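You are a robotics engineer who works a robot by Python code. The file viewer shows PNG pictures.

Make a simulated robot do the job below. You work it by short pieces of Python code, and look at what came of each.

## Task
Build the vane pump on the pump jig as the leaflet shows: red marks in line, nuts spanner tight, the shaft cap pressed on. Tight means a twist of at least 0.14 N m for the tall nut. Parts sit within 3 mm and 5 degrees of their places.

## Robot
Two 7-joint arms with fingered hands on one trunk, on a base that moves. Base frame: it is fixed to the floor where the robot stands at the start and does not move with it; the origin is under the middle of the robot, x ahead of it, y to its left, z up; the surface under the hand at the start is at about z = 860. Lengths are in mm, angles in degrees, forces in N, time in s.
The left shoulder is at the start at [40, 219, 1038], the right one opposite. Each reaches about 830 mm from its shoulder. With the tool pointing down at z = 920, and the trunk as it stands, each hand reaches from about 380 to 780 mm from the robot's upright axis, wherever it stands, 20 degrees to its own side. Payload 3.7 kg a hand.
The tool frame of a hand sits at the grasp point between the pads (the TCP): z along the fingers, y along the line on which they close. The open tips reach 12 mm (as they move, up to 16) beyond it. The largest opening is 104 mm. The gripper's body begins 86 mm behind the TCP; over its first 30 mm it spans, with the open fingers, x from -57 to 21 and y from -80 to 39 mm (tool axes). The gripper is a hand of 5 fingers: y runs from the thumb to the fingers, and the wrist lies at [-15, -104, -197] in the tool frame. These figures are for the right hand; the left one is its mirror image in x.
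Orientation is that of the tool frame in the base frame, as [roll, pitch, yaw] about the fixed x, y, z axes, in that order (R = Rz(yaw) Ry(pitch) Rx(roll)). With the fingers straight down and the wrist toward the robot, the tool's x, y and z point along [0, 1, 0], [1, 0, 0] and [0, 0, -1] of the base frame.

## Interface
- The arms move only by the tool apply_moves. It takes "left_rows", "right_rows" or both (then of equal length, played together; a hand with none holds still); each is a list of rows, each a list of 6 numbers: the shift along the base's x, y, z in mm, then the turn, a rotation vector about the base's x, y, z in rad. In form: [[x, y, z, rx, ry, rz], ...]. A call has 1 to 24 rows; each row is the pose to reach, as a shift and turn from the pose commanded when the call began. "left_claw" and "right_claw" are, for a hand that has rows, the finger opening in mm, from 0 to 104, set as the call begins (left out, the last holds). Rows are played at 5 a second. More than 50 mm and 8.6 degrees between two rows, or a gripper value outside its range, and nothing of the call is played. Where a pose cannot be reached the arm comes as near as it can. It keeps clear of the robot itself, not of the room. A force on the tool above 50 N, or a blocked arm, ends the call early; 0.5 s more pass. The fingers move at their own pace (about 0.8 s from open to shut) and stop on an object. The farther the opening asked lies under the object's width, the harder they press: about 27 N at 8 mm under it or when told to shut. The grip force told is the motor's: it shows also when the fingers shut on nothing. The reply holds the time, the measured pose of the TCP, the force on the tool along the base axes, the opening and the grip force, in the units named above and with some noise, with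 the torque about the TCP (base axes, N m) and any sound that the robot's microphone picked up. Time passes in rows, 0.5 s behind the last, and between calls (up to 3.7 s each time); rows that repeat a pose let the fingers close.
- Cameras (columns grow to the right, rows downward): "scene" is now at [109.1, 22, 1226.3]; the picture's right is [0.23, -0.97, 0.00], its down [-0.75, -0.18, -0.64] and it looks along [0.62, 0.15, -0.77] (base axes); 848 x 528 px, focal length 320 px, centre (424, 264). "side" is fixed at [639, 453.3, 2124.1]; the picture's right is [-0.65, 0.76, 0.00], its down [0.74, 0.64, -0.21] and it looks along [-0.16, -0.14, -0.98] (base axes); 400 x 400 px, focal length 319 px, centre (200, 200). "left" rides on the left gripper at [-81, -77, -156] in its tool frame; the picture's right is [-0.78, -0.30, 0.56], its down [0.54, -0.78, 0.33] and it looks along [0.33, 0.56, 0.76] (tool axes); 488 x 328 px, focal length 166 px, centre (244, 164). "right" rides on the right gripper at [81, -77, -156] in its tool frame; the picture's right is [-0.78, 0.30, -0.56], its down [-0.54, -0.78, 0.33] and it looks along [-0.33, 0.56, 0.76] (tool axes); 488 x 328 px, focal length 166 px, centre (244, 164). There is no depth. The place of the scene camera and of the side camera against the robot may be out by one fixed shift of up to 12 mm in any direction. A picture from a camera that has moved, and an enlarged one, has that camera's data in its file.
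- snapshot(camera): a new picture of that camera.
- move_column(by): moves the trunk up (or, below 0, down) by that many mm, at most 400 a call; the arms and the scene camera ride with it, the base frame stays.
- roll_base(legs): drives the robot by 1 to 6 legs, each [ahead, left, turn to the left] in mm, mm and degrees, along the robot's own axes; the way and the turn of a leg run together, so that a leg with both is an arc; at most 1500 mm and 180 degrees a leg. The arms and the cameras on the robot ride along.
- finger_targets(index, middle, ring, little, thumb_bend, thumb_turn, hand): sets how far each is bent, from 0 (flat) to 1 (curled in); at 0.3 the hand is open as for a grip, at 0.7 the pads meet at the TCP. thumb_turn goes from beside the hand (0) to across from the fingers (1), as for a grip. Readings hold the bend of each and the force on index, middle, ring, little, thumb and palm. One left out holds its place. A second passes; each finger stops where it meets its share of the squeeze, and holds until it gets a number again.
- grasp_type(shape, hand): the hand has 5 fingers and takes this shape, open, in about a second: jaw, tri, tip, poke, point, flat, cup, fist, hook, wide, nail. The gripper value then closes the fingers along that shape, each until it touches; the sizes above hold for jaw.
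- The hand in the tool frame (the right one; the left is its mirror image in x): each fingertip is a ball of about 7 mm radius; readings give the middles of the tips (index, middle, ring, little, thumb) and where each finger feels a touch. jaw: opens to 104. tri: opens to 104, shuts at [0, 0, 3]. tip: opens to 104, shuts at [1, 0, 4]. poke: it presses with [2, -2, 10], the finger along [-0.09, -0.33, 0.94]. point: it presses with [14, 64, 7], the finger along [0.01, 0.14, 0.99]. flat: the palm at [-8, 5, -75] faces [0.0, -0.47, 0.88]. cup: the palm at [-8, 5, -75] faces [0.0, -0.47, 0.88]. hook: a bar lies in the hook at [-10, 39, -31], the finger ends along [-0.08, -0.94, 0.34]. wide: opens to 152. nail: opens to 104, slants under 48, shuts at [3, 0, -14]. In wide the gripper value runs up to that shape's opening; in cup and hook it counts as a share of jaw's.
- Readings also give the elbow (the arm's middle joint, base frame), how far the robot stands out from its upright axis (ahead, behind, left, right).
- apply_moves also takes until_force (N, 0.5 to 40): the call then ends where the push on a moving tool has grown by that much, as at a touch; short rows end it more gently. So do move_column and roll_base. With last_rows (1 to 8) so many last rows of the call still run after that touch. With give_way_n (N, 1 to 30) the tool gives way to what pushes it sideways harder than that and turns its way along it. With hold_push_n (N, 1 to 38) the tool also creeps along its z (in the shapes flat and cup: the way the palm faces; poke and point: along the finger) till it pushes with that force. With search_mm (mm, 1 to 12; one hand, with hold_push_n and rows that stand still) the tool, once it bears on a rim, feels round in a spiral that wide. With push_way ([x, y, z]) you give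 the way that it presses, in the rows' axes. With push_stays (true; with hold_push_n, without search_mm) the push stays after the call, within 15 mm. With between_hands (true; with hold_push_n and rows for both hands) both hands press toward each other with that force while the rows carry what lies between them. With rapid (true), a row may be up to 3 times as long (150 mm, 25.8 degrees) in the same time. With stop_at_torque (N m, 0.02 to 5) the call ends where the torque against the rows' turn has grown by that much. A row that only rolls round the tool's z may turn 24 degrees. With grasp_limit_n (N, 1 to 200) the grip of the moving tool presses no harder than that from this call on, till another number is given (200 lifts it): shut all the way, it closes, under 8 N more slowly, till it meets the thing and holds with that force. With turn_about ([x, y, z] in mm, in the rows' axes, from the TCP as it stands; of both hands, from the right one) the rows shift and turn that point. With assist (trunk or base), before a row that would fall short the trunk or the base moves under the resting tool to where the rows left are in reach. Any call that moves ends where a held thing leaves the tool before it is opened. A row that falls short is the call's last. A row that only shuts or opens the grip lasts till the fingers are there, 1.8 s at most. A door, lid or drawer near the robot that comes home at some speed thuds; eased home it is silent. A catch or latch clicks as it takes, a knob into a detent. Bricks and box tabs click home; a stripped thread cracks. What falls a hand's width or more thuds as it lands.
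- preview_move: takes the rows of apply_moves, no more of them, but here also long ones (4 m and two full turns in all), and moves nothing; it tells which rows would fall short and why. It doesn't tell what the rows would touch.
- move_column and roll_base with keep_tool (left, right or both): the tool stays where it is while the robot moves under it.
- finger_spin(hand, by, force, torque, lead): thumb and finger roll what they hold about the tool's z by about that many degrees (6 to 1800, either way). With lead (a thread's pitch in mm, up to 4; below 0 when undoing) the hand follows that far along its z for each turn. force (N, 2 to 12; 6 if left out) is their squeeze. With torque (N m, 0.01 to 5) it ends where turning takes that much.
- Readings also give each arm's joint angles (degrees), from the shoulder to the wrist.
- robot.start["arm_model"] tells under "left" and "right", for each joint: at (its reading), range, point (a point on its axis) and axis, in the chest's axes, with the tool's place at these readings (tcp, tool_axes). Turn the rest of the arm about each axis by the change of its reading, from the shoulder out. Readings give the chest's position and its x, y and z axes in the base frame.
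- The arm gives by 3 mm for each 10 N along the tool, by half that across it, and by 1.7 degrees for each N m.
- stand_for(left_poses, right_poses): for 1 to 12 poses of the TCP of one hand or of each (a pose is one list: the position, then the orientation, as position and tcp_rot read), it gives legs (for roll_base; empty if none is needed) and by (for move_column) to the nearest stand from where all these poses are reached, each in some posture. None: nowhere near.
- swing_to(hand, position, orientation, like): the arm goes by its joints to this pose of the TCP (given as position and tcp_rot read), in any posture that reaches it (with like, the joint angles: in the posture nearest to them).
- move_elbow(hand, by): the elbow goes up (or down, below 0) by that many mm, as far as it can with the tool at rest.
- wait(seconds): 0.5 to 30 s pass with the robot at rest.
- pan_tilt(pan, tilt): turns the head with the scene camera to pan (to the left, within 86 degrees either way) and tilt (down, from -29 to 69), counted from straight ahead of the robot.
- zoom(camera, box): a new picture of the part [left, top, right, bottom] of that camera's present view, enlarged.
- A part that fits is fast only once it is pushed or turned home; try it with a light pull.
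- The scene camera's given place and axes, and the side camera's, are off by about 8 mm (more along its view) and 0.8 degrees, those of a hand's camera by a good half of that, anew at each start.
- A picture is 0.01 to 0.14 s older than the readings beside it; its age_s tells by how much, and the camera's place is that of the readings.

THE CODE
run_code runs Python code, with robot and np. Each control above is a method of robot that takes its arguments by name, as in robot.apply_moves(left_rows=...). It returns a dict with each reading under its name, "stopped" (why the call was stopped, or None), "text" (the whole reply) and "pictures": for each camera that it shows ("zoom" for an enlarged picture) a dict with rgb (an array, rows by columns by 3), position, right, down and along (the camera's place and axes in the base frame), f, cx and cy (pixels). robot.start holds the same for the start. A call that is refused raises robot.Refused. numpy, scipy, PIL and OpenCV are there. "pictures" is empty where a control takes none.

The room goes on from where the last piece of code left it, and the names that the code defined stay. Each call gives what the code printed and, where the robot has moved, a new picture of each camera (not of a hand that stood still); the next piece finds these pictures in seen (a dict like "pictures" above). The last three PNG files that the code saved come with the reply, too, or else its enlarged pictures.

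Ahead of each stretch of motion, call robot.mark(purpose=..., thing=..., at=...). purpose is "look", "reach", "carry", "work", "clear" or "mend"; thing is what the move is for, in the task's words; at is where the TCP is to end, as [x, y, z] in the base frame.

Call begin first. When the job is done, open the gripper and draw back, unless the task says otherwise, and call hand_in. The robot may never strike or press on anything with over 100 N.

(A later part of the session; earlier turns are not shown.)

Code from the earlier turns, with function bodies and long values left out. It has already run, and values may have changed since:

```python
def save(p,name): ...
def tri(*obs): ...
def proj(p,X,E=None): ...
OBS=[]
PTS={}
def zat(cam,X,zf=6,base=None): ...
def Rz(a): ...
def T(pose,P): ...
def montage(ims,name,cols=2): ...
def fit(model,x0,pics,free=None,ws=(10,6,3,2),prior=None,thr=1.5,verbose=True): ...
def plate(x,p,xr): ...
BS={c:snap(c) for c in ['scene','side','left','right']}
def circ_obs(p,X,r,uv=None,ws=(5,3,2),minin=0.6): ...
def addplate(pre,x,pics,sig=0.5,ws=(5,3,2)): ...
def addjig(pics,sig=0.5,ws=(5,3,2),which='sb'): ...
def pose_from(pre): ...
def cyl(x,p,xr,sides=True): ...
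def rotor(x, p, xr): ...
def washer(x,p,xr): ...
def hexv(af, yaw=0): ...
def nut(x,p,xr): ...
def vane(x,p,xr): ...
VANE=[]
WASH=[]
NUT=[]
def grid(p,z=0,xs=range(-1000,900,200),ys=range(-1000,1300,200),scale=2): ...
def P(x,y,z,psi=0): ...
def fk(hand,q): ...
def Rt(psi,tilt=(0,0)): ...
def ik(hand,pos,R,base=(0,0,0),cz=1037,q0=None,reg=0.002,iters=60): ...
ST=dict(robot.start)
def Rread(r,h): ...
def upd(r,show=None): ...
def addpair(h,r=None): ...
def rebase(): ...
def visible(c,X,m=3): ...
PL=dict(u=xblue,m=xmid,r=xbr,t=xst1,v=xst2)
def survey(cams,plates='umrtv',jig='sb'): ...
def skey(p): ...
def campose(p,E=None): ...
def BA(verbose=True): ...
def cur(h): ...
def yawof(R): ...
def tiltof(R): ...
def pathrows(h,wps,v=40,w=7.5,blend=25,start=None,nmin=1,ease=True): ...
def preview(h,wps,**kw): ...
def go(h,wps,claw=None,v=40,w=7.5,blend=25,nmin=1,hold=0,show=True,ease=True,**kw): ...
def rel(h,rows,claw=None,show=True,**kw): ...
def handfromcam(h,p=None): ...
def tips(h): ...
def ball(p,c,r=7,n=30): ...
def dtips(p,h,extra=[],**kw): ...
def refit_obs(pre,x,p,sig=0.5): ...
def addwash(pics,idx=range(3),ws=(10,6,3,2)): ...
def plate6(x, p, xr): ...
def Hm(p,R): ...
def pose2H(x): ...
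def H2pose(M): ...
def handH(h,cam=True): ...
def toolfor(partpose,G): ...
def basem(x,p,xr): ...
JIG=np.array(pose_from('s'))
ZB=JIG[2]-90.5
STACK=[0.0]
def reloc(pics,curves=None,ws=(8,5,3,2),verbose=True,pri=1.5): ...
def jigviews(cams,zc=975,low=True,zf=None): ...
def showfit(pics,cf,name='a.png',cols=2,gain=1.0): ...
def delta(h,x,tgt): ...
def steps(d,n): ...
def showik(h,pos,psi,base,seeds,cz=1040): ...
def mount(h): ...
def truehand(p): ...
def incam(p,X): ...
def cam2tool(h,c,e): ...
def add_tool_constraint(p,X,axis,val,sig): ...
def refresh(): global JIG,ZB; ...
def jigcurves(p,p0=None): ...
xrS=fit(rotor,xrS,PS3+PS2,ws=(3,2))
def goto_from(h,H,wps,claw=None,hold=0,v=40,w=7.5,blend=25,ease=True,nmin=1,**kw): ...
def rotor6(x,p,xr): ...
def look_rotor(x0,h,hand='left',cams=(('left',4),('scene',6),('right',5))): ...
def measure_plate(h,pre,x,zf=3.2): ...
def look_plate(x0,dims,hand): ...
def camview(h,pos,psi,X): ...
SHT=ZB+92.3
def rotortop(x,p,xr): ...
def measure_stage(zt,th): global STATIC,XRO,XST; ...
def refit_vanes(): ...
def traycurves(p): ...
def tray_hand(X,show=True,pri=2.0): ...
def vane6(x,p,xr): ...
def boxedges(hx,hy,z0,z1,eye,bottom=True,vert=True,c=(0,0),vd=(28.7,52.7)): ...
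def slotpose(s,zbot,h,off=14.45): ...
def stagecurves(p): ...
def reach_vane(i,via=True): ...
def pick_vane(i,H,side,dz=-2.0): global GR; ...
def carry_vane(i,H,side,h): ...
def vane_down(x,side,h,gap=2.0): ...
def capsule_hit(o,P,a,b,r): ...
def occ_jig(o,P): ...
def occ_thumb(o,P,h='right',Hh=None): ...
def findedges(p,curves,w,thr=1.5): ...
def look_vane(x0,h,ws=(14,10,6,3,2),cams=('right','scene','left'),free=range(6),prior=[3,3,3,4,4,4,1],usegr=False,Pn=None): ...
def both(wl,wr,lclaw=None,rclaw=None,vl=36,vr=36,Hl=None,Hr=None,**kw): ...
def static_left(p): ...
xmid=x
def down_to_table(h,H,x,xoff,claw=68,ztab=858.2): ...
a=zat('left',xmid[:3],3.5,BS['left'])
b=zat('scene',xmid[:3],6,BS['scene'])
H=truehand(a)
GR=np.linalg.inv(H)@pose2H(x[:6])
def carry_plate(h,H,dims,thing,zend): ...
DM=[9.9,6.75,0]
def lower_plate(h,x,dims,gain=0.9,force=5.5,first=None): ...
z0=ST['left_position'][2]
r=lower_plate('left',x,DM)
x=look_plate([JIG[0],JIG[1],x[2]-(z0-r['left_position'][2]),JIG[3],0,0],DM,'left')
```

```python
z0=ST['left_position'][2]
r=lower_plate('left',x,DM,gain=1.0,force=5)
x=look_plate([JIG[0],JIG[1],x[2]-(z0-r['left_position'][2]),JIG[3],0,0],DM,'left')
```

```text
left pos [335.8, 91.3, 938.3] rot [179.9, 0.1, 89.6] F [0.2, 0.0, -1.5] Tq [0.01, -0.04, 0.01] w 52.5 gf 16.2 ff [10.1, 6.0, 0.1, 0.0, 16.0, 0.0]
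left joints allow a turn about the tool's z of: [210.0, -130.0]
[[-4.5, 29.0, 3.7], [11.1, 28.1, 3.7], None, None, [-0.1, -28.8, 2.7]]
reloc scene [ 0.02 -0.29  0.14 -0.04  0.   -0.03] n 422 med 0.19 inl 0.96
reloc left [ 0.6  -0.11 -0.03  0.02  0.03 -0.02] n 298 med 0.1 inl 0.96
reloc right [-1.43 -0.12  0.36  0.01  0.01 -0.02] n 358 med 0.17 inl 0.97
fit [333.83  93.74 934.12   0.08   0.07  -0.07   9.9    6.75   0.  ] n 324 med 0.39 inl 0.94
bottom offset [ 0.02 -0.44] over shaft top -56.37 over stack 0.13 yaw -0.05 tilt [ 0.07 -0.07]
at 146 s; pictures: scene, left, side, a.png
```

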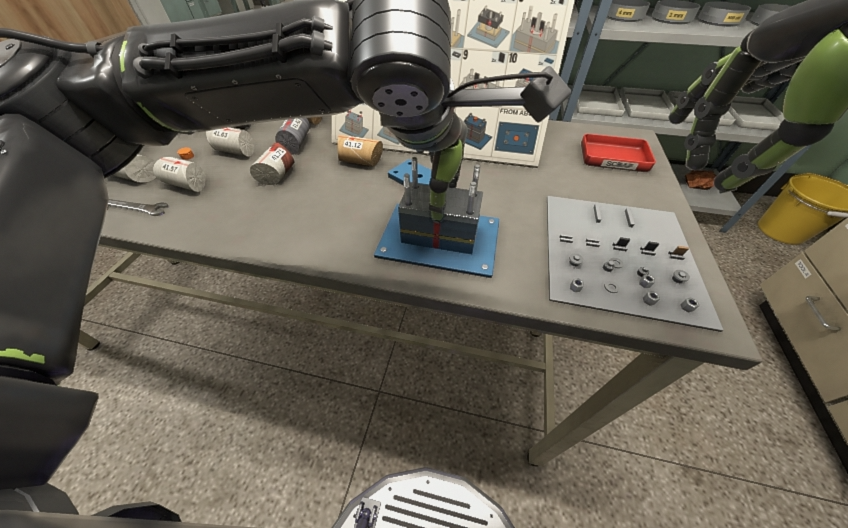

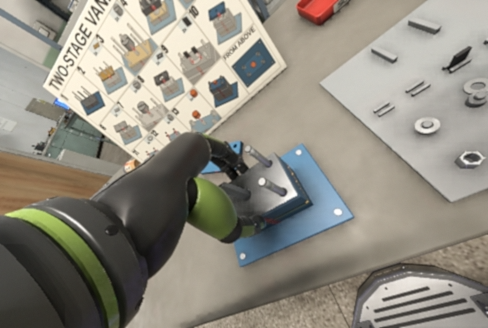

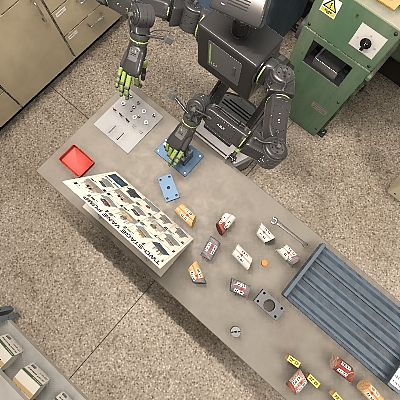

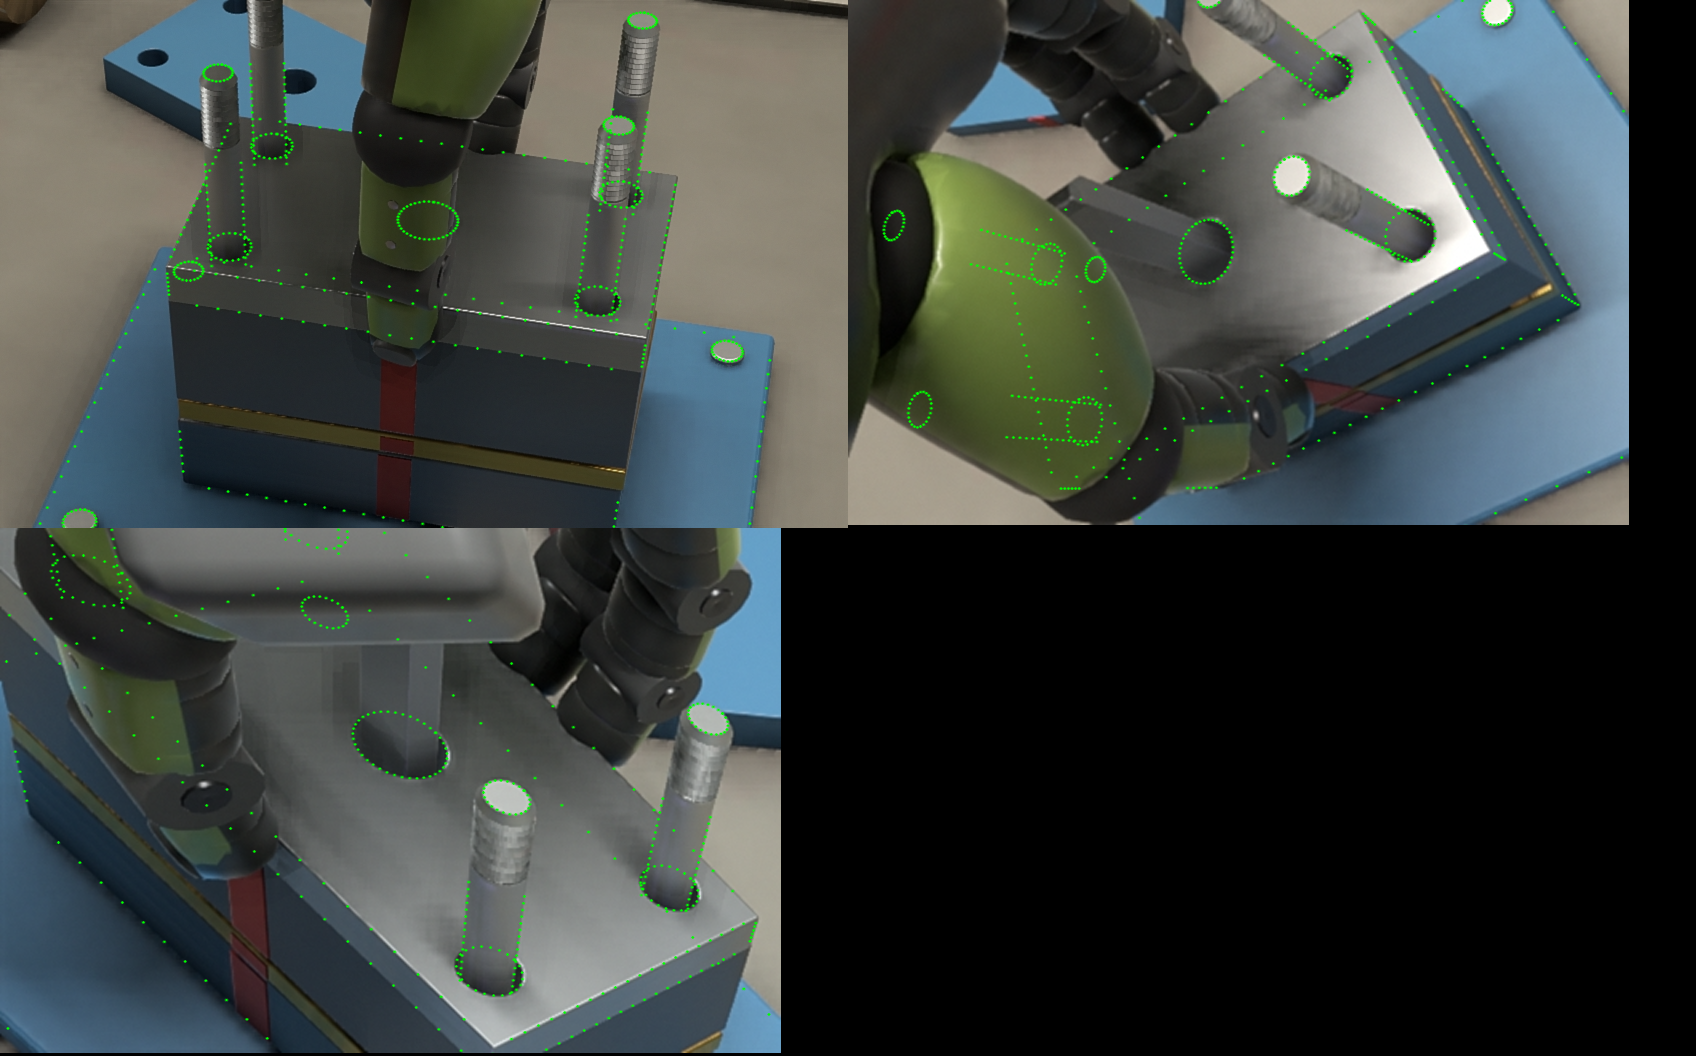

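```python
STACK[0]=45.8
for base in[(85,630,0),(85,690,0)]:
    for psi in(46,56):
        showik('right',(712,710,873),psi,base,[ST['right_joint angles']],1035)
    showik('left',(557,745,873),0,base,[ST['left_joint angles']],1035)
robot.mark(purpose='clear',thing='middle plate',at=[335,92,1015])
r=rel('left',[[0,0,0],[0,0,0],[0,0,3],[0,0,22],[0,0,55],[0,0,75]],claw=84)
rebase();save(zat('scene',[JIG[0],JIG[1],925],6,BS['scene']),'a.png')
```

```text
right (712, 710, 873) 46 (85, 630, 0) [ 88.   2. -76.  51.  78. -62.   3.] e0 m25 el[ 442.  419. 1027.]
right (712, 710, 873) 56 (85, 630, 0) [ 87.   0. -73.  45.  84. -64. -14.] e0 m23 el[ 441.  428. 1025.]
left (557, 745, 873) 0 (85, 630, 0) [ 97.  41. -92. 120.  60. -83.  81.] e0 m24 el[ 374. 1042. 1068.]
right (712, 710, 873) 46 (85, 690, 0) [ 86.  12. -75.  61.  79. -63.   2.] e0 m35 el[ 438.  424. 1021.]
right (712, 710, 873) 56 (85, 690, 0) [ 86.  10. -72.  55.  85. -65. -14.] e0 m33 el[ 439.  433. 1018.]
left (557, 745, 873) 0 (85, 690, 0) [100.  30. -95. 115.  61. -84.  88.] e0 m29 el[ 405. 1048. 1086.]
left pos [334.8, 89.7, 1013.2] rot [-180.0, 0.0, 89.6] F [0.1, 0.3, 0.5] Tq [0.02, -0.01, -0.03] w 85.1 gf 0.0 ff [0.1, 0.1, 0.0, 0.0, 0.0, 0.0]
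left joints allow a turn about the tool's z of: [150.0, -120.0]
at 149 s; pictures: scene, left, side, a.png
```

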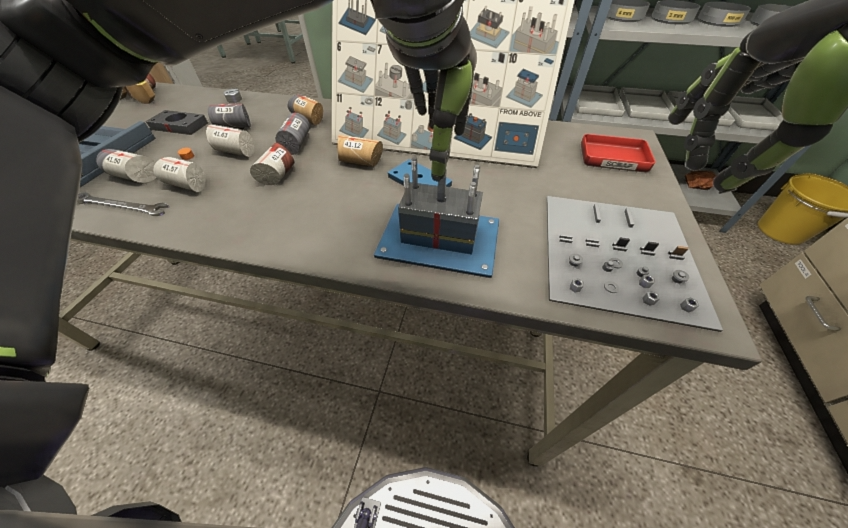

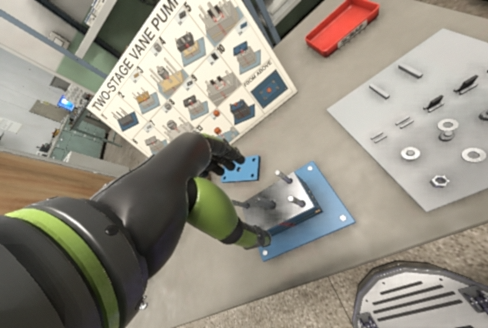

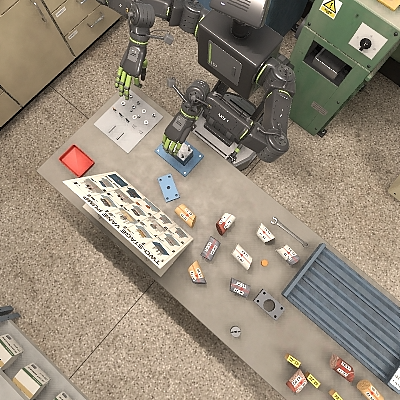

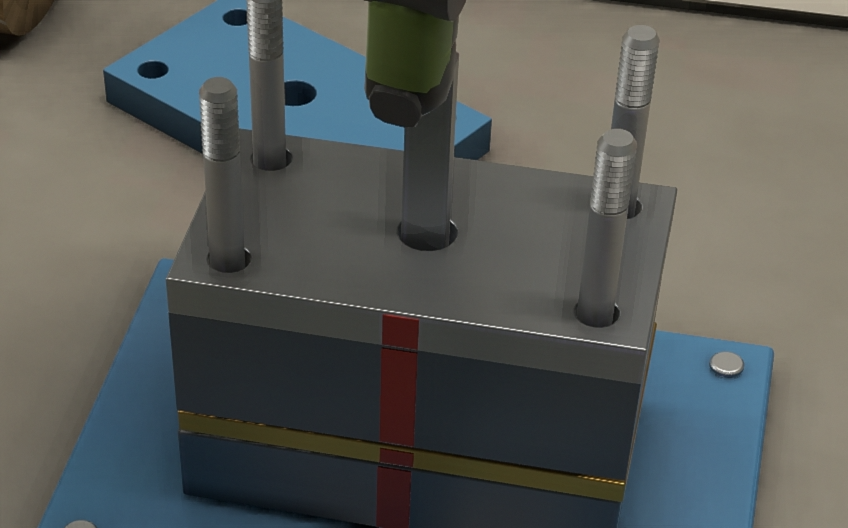

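```python
def heading(): 
    a=np.array(ST['chest axes']);return np.degrees(np.arctan2(a[0][1],a[0][0]))
def drive(x,y,hd=0):
    c=np.array(ST['chest position'][:2]);h=heading();d=Rz(-h)[:2,:2]@(np.array([x,y])-c)
    t=hd-h
    r=upd(robot.roll_base(legs=[[float(d[0]),float(d[1]),float(t) if abs(t)>1.5 else 0.0]]),['left','right']);print(r['chest position'],heading());return r
robot.mark(purpose='reach',thing='thin stator',at=[557,745,875])
r=drive(85,675);addpair('left');addpair('right')
rebase();PL['v'][:4]=pose_from('v');xst2=PL['v']
a=zat('left',xst2[:3],4,BS['left']);b=zat('scene',xst2[:3],6,BS['scene']);c=zat('right',xst2[:3],5,BS['right'])
for p in(a,b,c): refit_obs('v',xst2,p)
PS4=[zat(k,xrS[:3],6,BS[k]) for k in('left','scene','right')]
for p in PS4:
    x=fit(rotor,xrS,[p],free=[0,1],ws=(12,8,5,3,2));OBS.append((p,'oS',*proj(p,x[:3]),0.6))
showfit([a,b],lambda p:plate(xst2,p,xst2))
```

```text
left pos [538.9, 758.7, 1012.9] rot [179.9, 0.2, 89.3] F [0.7, -0.1, 0.9] Tq [-0.05, 0.0, 0.01] w 85.1 gf 0.1 ff [0.0, 0.1, 0.0, 0.0, 0.0, 0.0]
right pos [466.8, 528.7, 1060.1] rot [-179.8, 0.3, 104.5] F [-0.2, 0.1, 0.2] Tq [0.0, 0.0, -0.01] w 14.5 gf 0.0 ff [0.0, 0.0, 0.0, 0.0, 0.0, 0.0]
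[78.3, 687.1, 1031.0] 0.30939420208238483
v left ['NL', 'NR', 'FL', 'FR']
v scene ['NL', 'NR', 'FL', 'FR']
v right ['NL', 'NR', 'FL', 'FR']
fit [711.21 708.92 878.38  45.82  17.68  19.95   3.16   5.18   2.28   7.6 ] n 106 med 0.13 inl 0.95
fit [711.22 709.5  878.38  45.82  17.68  19.95   3.16   5.18   2.28   7.6 ] n 119 med 0.12 inl 0.97
fit [712.34 709.67 878.38  45.82  17.68  19.95   3.16   5.18   2.28   7.6 ] n 111 med 0.13 inl 0.97
at 153 s; pictures: scene, right, left, side, a.png
```

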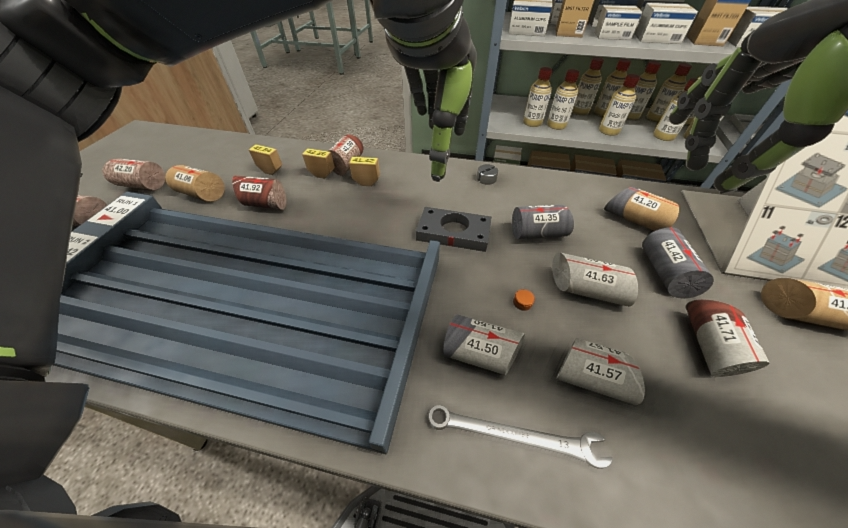

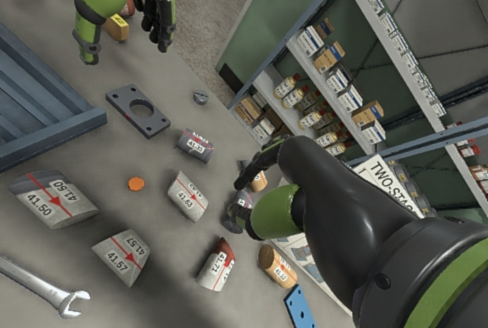

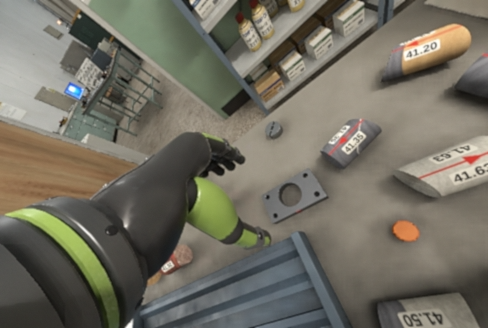

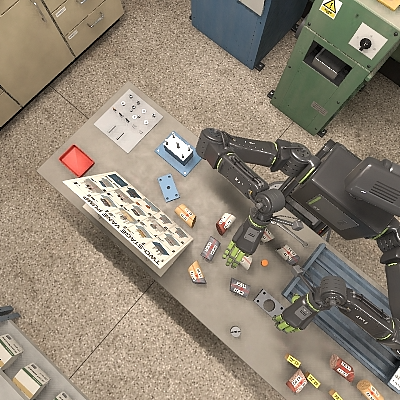

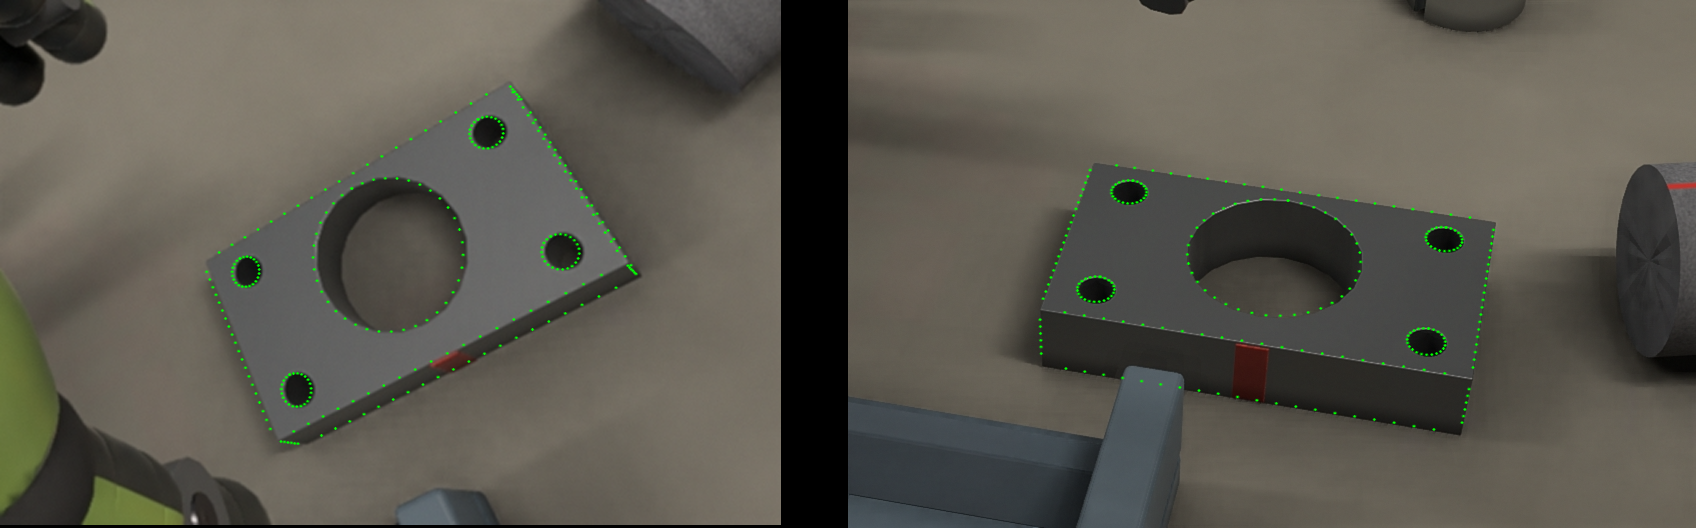

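```python
z_old=JIG.copy();w_old=np.array([PTS['w%d'%i] for i in range(3)])
Ps=BA();refresh();SHT=ZB+92.3
print(tri((b,280,368),(a,435/1.6,490/1.6)),tri((b,333,374),(a,478/1.6,493/1.6)))
def shift_tray():
    global w_old
    d=np.mean([PTS['w%d'%i]-WASH[i][:3] for i in range(3)],0);print('tray shift',d)
    for L in(VANE,WASH,NUT):
        for x in L: x[:3]+=d
shift_tray()
xst2[:4]=pose_from('v');xrS[:3]=PTS['oS'];print(xst2[:4],xrS[:4]);H=truehand(a);print(H[:3,3])
```

```text
cost 39.9 n 779
scene [ 4.85  2.54 15.16  1.24  0.16  0.72] +- [0.61 0.67 0.7  0.05 0.04 0.04]
side [ 4.05  3.04  9.5   0.02  0.45 -0.39] +- [1.85 1.86 0.91 0.08 0.08 0.03]
left [-0.53 -0.35 -5.3  -0.23 -0.36  0.13] +- [0.63 0.55 0.63 0.06 0.06 0.05]
right [ 3.41 -2.81  4.7   0.04 -0.02 -0.  ] +- [0.67 0.54 0.69 0.05 0.06 0.05]
JIG [333.79  94.09 980.1    0.13]
(array([499.09, 764.26, 892.41]), [5.3, 5.3]) (array([493.52, 751.99, 899.48]), [4.3, 4.3])
tray shift [-0.05 -0.05  1.33]
[557.1  744.59 879.48  -0.19] [712.09 709.63 879.28  45.82]
[ 539.63  759.29 1012.36]
at 153 s; pictures: none, as the robot has not moved
```

```python
R=Rt(xst2[3]);p=np.r_[xst2[:2],874.5]-R@[5,-1.5,0]
r=goto_from('left',H,[(p+[0,0,70],R),(p+[0,0,32],R)],v=30,claw=68,show=False)
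rebase();a=zat('left',xst2[:3],3.5,BS['left']);reloc([a],lambda p:plate(xst2,p,xst2));H=truehand(a);print(H[:3,3]-p)
r=goto_from('left',H,[(p,R)],v=5,until_force=2.5,ease=False)
rebase();a=zat('left',xst2[:3],3,BS['left']);b=zat('scene',xst2[:3],6,BS['scene'])
montage([dtips(a,'left',plate(xst2,a,xst2),scale=1.6),dtips(b,'left',plate(xst2,b,xst2))],'a.png')
```

```text
left joints allow a turn about the tool's z of: [210.0, -130.0]
reloc left [ 0.29  1.84 -0.23 -0.01  0.01 -0.  ] n 157 med 0.14 inl 0.98
[-0.49 -1.56 30.73]
left pos [557.8, 739.8, 875.8] rot [-179.9, -0.2, 89.7] F [-0.7, 0.5, 0.1] Tq [-0.02, 0.01, 0.01] w 67.9 gf 0.0 ff [0.1, 0.0, 0.1, 0.0, 0.0, 0.0]
left joints allow a turn about the tool's z of: [220.0, -130.0]
at 156 s; pictures: scene, left, side, a.png
```

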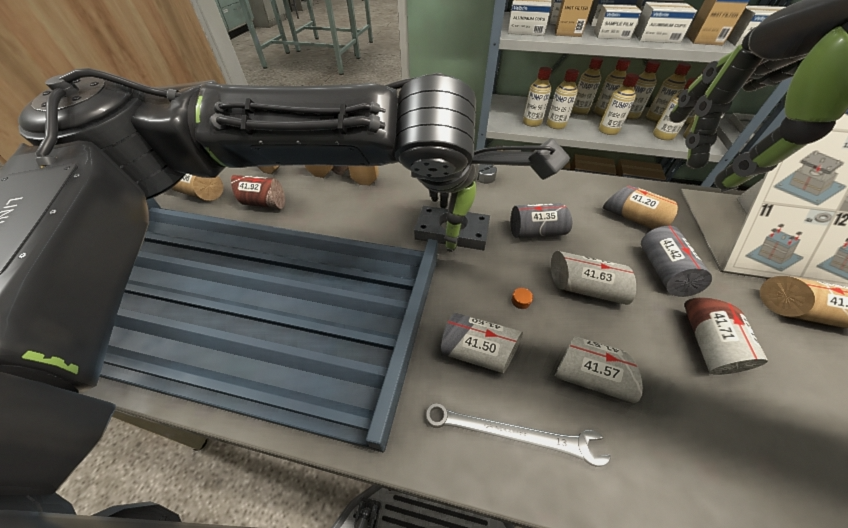

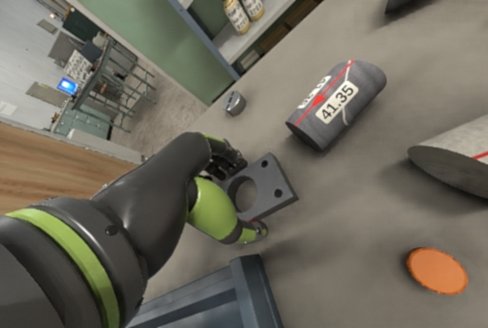

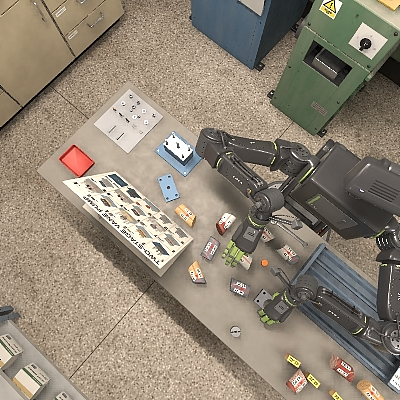

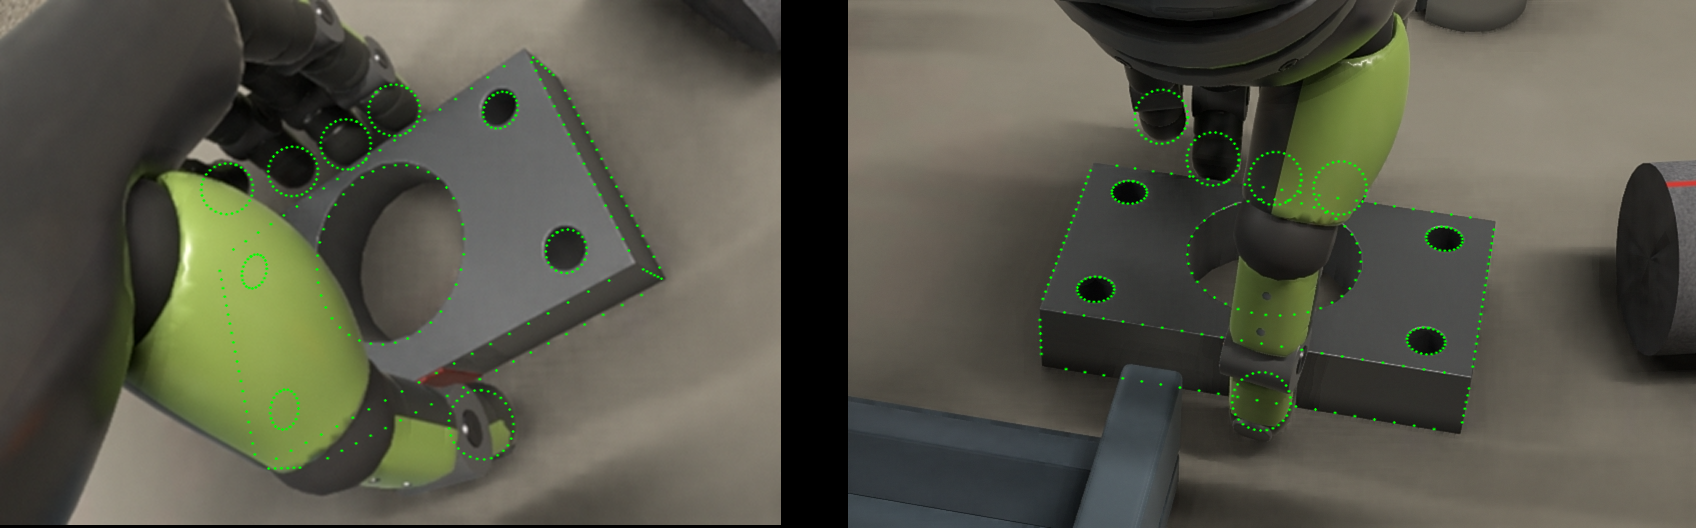

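```python
r=rel('left',[[0,0,0]],claw=44);print(r['left_fingertips'],r.get('left_touch'))
r=upd(robot.finger_targets(little=0.1,hand='left'),['left'])
rebase();a=zat('left',xst2[:3],3,BS['left']);b=zat('scene',xst2[:3],6,BS['scene'])
DS=[19.8,21.9,3]
x=fit(plate6,[*xst2[:4],0,0,*DS],[a],free=range(6),ws=(10,6,4,2));H=truehand(a);GRL=np.linalg.inv(H)@pose2H(x[:6]);print(GRL[:3,3])
r=upd(robot.grasp_type(shape='jaw',hand='right'))
robot.mark(purpose='carry',thing='thin stator',at=[604,976,1012])
o=cur('left')[0]
r=go('left',[(o+[0,0,60],None),((604,976,1012),Rt(-28))],v=30);print(r.get('left_touch'))
R=Rt(50);p=np.r_[xrS[:2],935]-R@[-2,0,0]
wps=[((600,660,1000),Rt(40)),(p,R)]
preview('right',wps,v=34)
```

```text
left pos [558.3, 739.7, 876.0] rot [-180.0, -0.2, 89.6] F [-2.5, -0.1, 0.3] Tq [0.0, 0.11, 0.05] w 46.6 gf 15.2 ff [10.5, 7.0, 2.6, 0.0, 21.7, 0.0]
left joints allow a turn about the tool's z of: [220.0, -130.0]
[[-5.8, 32.8, 4.7], [11.1, 33.2, 4.3], [27.5, 33.1, 0.2], [43.6, 26.7, -12.4], [0.2, -35.1, 3.5]] [[-6.1, 28.2, 3.5], [11.0, 28.0, 4.2], [27.6, 28.2, 0.2], None, [-0.5, -30.5, 3.0]]
left pos [558.7, 740.0, 876.3] rot [-180.0, -0.3, 89.7] F [-1.1, 2.1, 0.5] Tq [0.01, 0.08, 0.04] w 52.5 gf 15.2 ff [7.9, 5.4, 2.0, 0.0, 15.9, 0.1]
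fit [557.48 744.54 879.93   0.75   0.11  -0.39  19.8   21.9    3.  ] n 124 med 0.13 inl 0.94
[ 4.51 -0.91 -4.48]
left pos [603.5, 974.2, 1014.9] rot [179.6, 0.4, 62.1] F [-0.5, 0.0, -6.5] Tq [-0.03, 0.0, -0.01] w 52.6 gf 15.0 ff [8.2, 4.8, 1.8, 0.0, 14.8, 0.0]
left joints allow a turn about the tool's z of: [80.0, -150.0]
[[-5.9, 27.7, 4.0], [11.6, 27.8, 4.2], [27.9, 26.8, 1.1], None, [-0.8, -30.0, 3.1]]
11 rows
every row is in reach
right fingertips at the last pose, as now bent (base frame): [[742.0, 760.0, 932.0], [757.0, 751.0, 931.0], [770.0, 740.0, 935.0], [780.0, 729.0, 954.0], [672.0, 667.0, 933.0]]
at 163 s; pictures: scene, right, left, side, 823_zoom.png, 824_zoom.png
```

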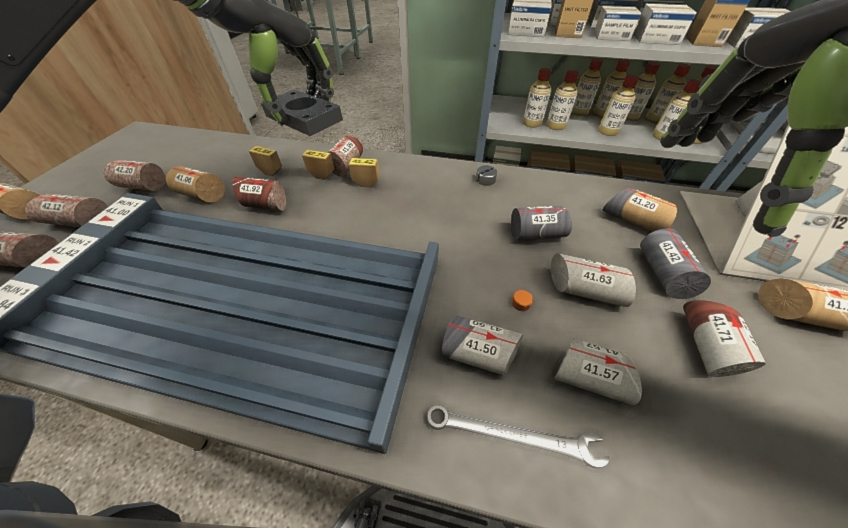

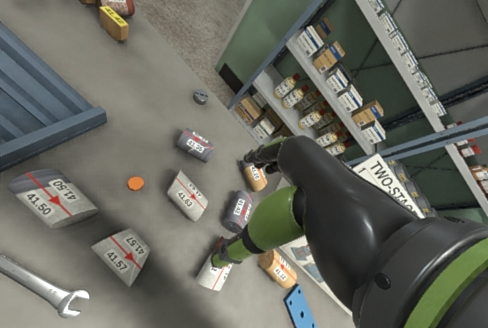

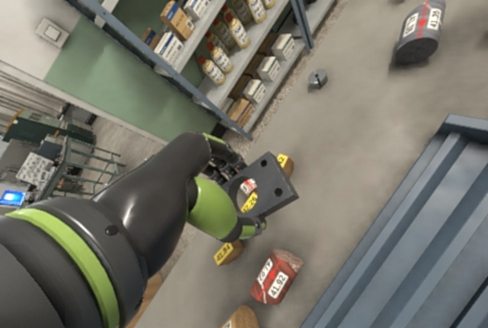

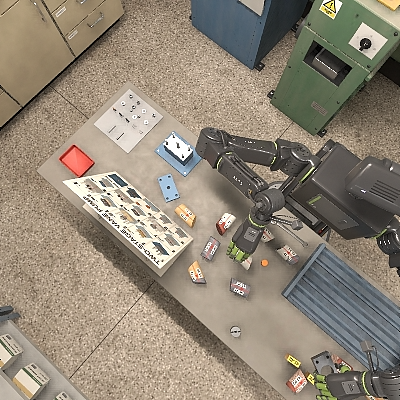

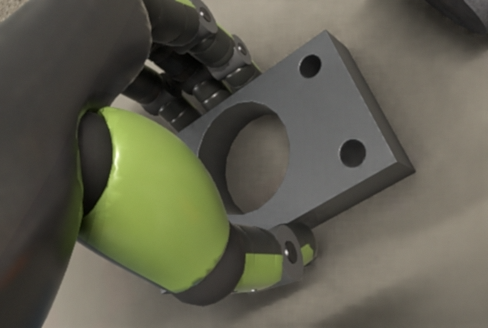

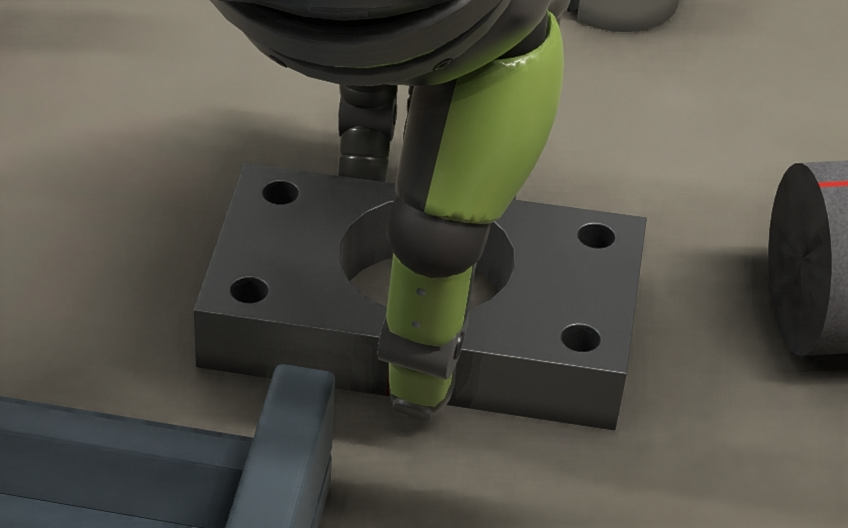

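```python
robot.mark(purpose='reach',thing='short rotor',at=[float(xrS[0]),float(xrS[1]),874])
r=go('right',wps,v=34,claw=56,hold=1);addpair('right');print(r['right_elbow'],r['right_joint angles'])
rebase();PS5=[zat(k,xrS[:3],6,BS[k]) for k in('right','scene','left')]
for p_ in PS5:
    x=fit(rotor,xrS,[p_],free=[0,1],ws=(12,8,5,3,2))
showfit(PS5,lambda p:rotor(xrS,p,xrS))
```

```text
right pos [709.6, 711.9, 935.1] rot [179.9, -0.3, 140.0] F [-0.3, 0.5, 0.3] Tq [0.02, -0.03, 0.0] w 55.8 gf 0.1 ff [0.0, 0.0, 0.0, 0.1, 0.0, 0.1]
right joints allow a turn about the tool's z of: [100.0, -20.0]
[432.3, 436.4, 1062.8] [94.7, 9.4, -76.4, 53.3, 89.2, -67.1, -6.2]
fit [711.21 708.58 879.28  45.82  17.68  19.95   3.16   5.18   2.28   7.6 ] n 89 med 0.47 inl 0.91
fit [711.97 709.56 879.28  45.82  17.68  19.95   3.16   5.18   2.28   7.6 ] n 124 med 0.12 inl 0.99
fit [711.03 712.4  879.28  45.82  17.68  19.95   3.16   5.18   2.28   7.6 ] n 89 med 0.31 inl 0.94
at 166 s; pictures: scene, right, side, a.png
```

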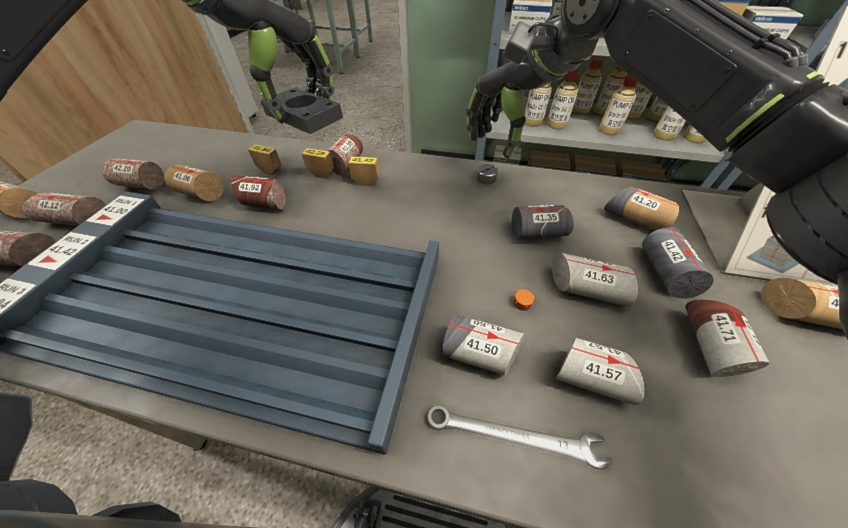

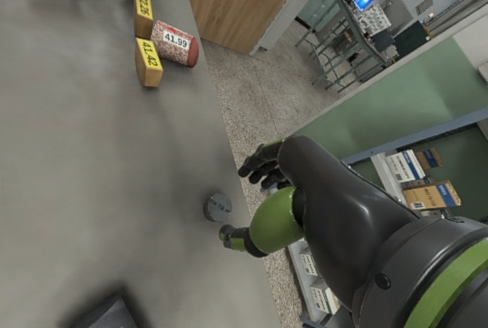

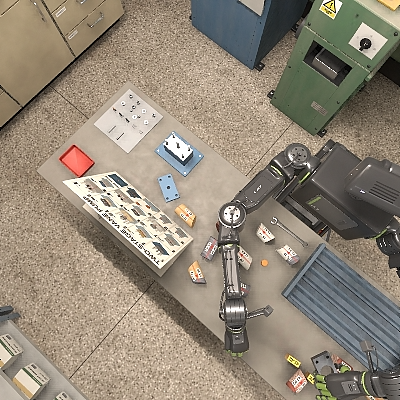

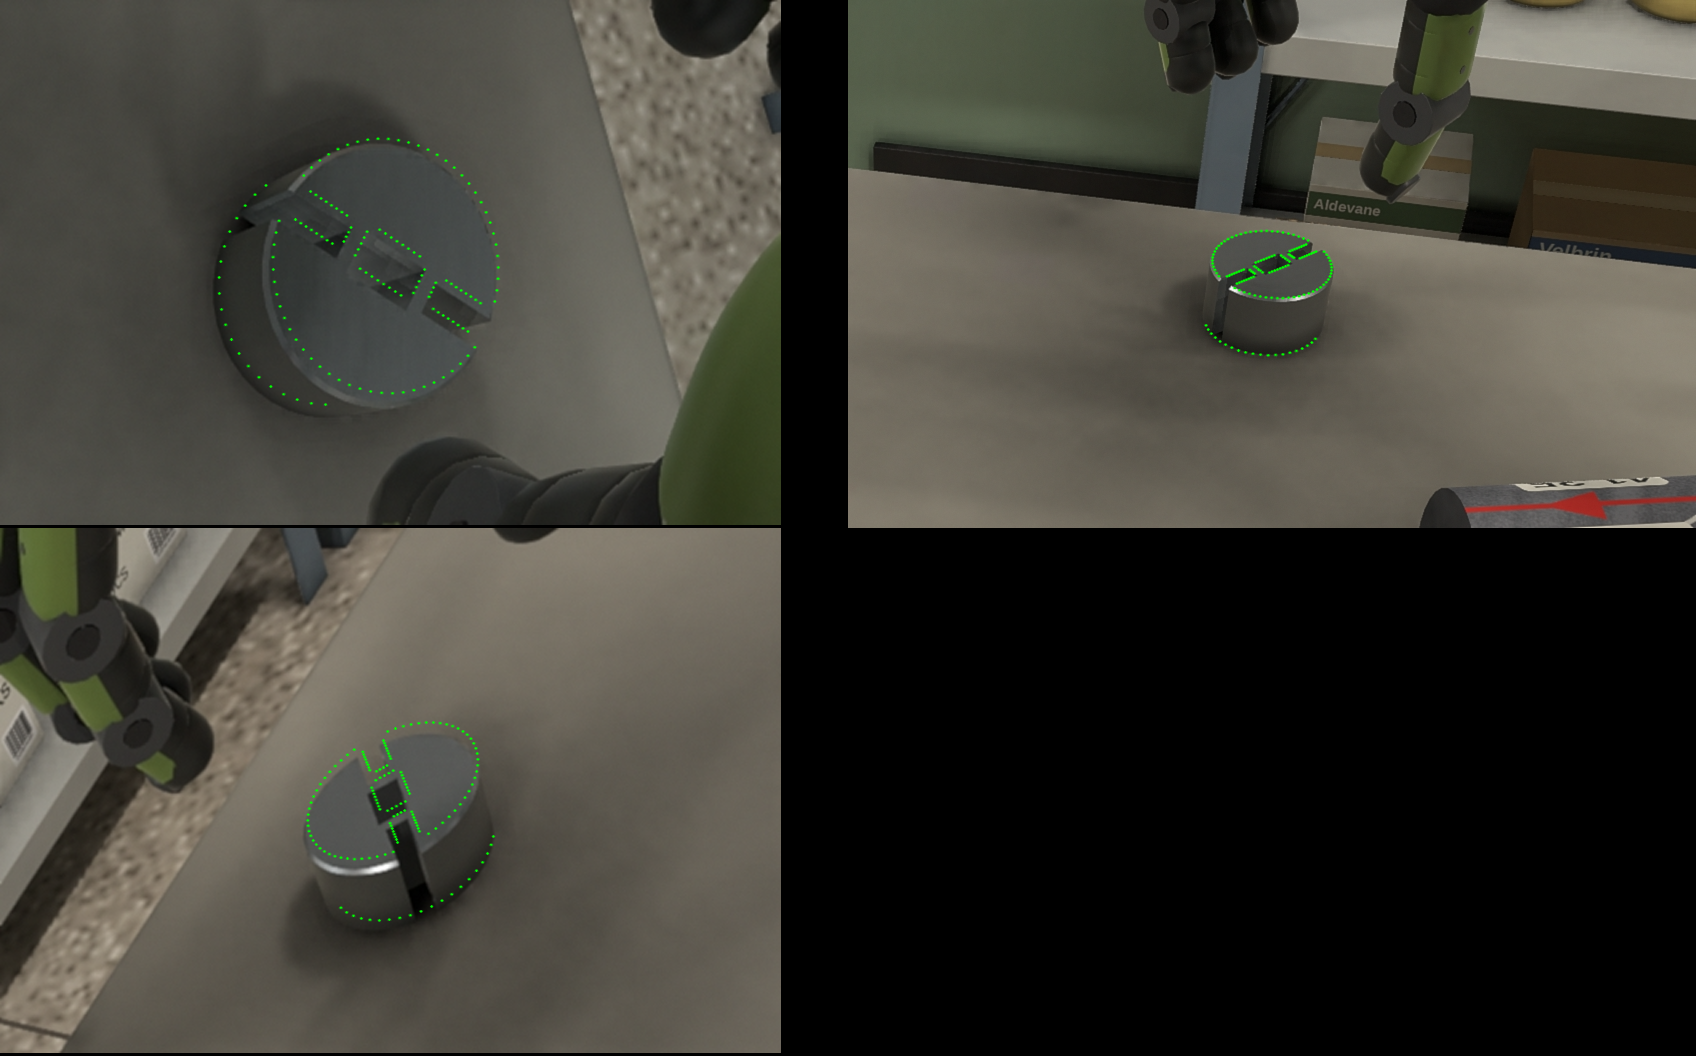

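```python
reloc(PS5[:1],lambda p:rotor(xrS,p,xrS),ws=(12,8,5,3,2));H=truehand(PS5[0]);print(H[:3,3])
R=Rt(50);p=np.r_[xrS[:2],873.8]-R@[-2,-0.5,0]
r=goto_from('right',H,[(p+[0,0,22],R),(p,R)],v=16,claw=50,hold=1)
rebase();a=zat('right',xrS[:3],4,BS['right']);b=zat('scene',xrS[:3],6,BS['scene'])
montage([dtips(a,'right',rotor(xrS,a,xrS),scale=1.6),dtips(b,'right',rotor(xrS,b,xrS))],'a.png')
```

```text
reloc right [-0.02  0.17  5.51 -0.02 -0.01  0.  ] n 78 med 0.26 inl 0.85
[711.71 711.63 928.65]
right pos [709.7, 711.8, 879.0] rot [-179.9, 0.2, 139.9] F [0.4, 0.1, 0.9] Tq [0.0, 0.0, 0.0] w 48.7 gf 0.1 ff [0.0, 0.1, 0.0, 0.1, 0.1, 0.0]
right joints allow a turn about the tool's z of: [100.0, -30.0]
at 168 s; pictures: scene, right, side, a.png
```

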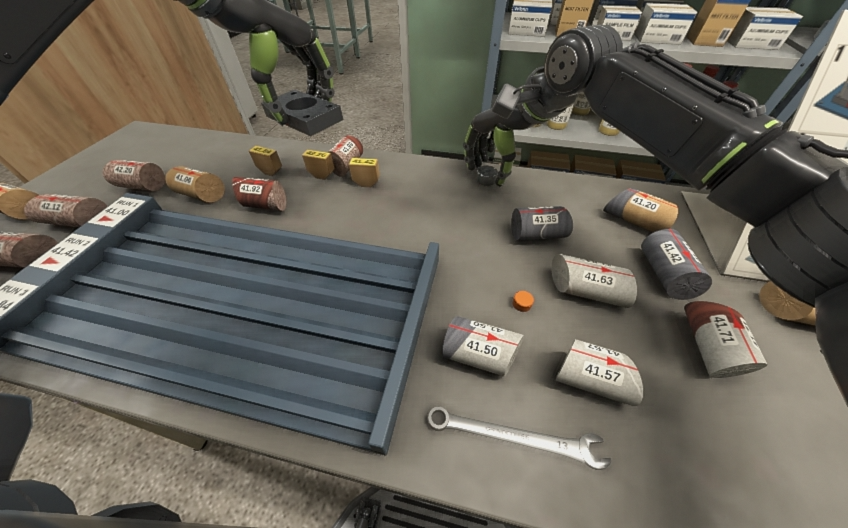

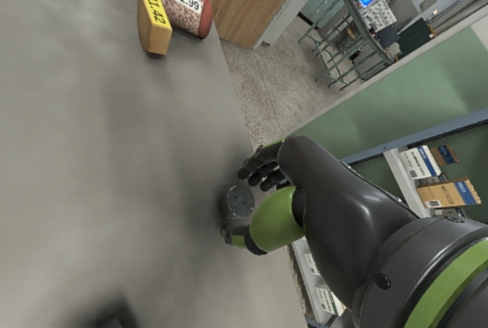

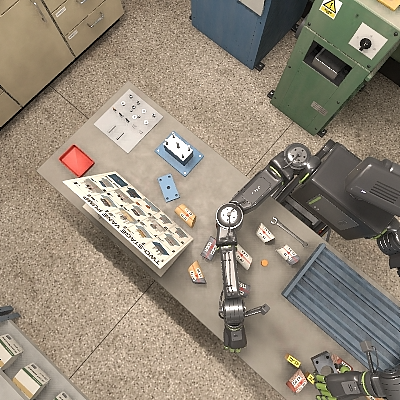

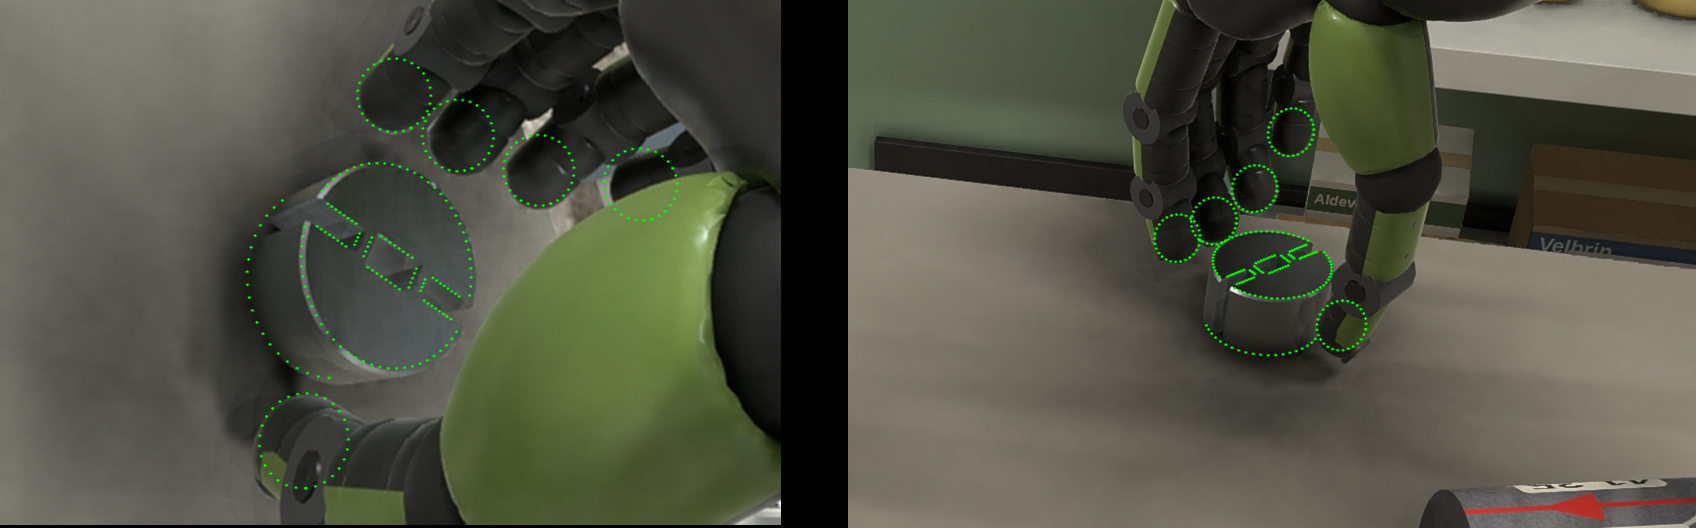

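```python
rebase()
a=zat('right',xrS[:3],3,BS['right']);b=zat('scene',xrS[:3],6,BS['scene'])
montage([dtips(a,'right',rotor6(np.r_[xrS[:4],0,0,19.8],a,np.r_[xrS[:4],0,0,19.8]),scale=1.6),dtips(b,'right',rotor6(np.r_[xrS[:4],0,0,19.8],b,np.r_[xrS[:4],0,0,19.8]))],'a.png')
save(BS['scene'],'b.png')
print(xrS, handH('right')[:3,3], handH('right',False)[:3,3])
print(GRL, GR)
```

```text
[712.09 709.63 879.28  45.82  17.68  19.95   3.16   5.18   2.28   7.6 ] [709.75 711.83 880.13] [709.7 711.8 879. ]
[[ 0.02  1.    0.    4.51]
 [ 1.   -0.02 -0.   -0.91]
 [-0.    0.   -1.   -4.48]
 [ 0.    0.    0.    1.  ]] [[ 0.01  1.   -0.    1.78]
 [ 1.   -0.01 -0.   -0.34]
 [-0.   -0.   -1.    3.49]
 [ 0.    0.    0.    1.  ]]
at 168 s; pictures: a.png, b.png
```

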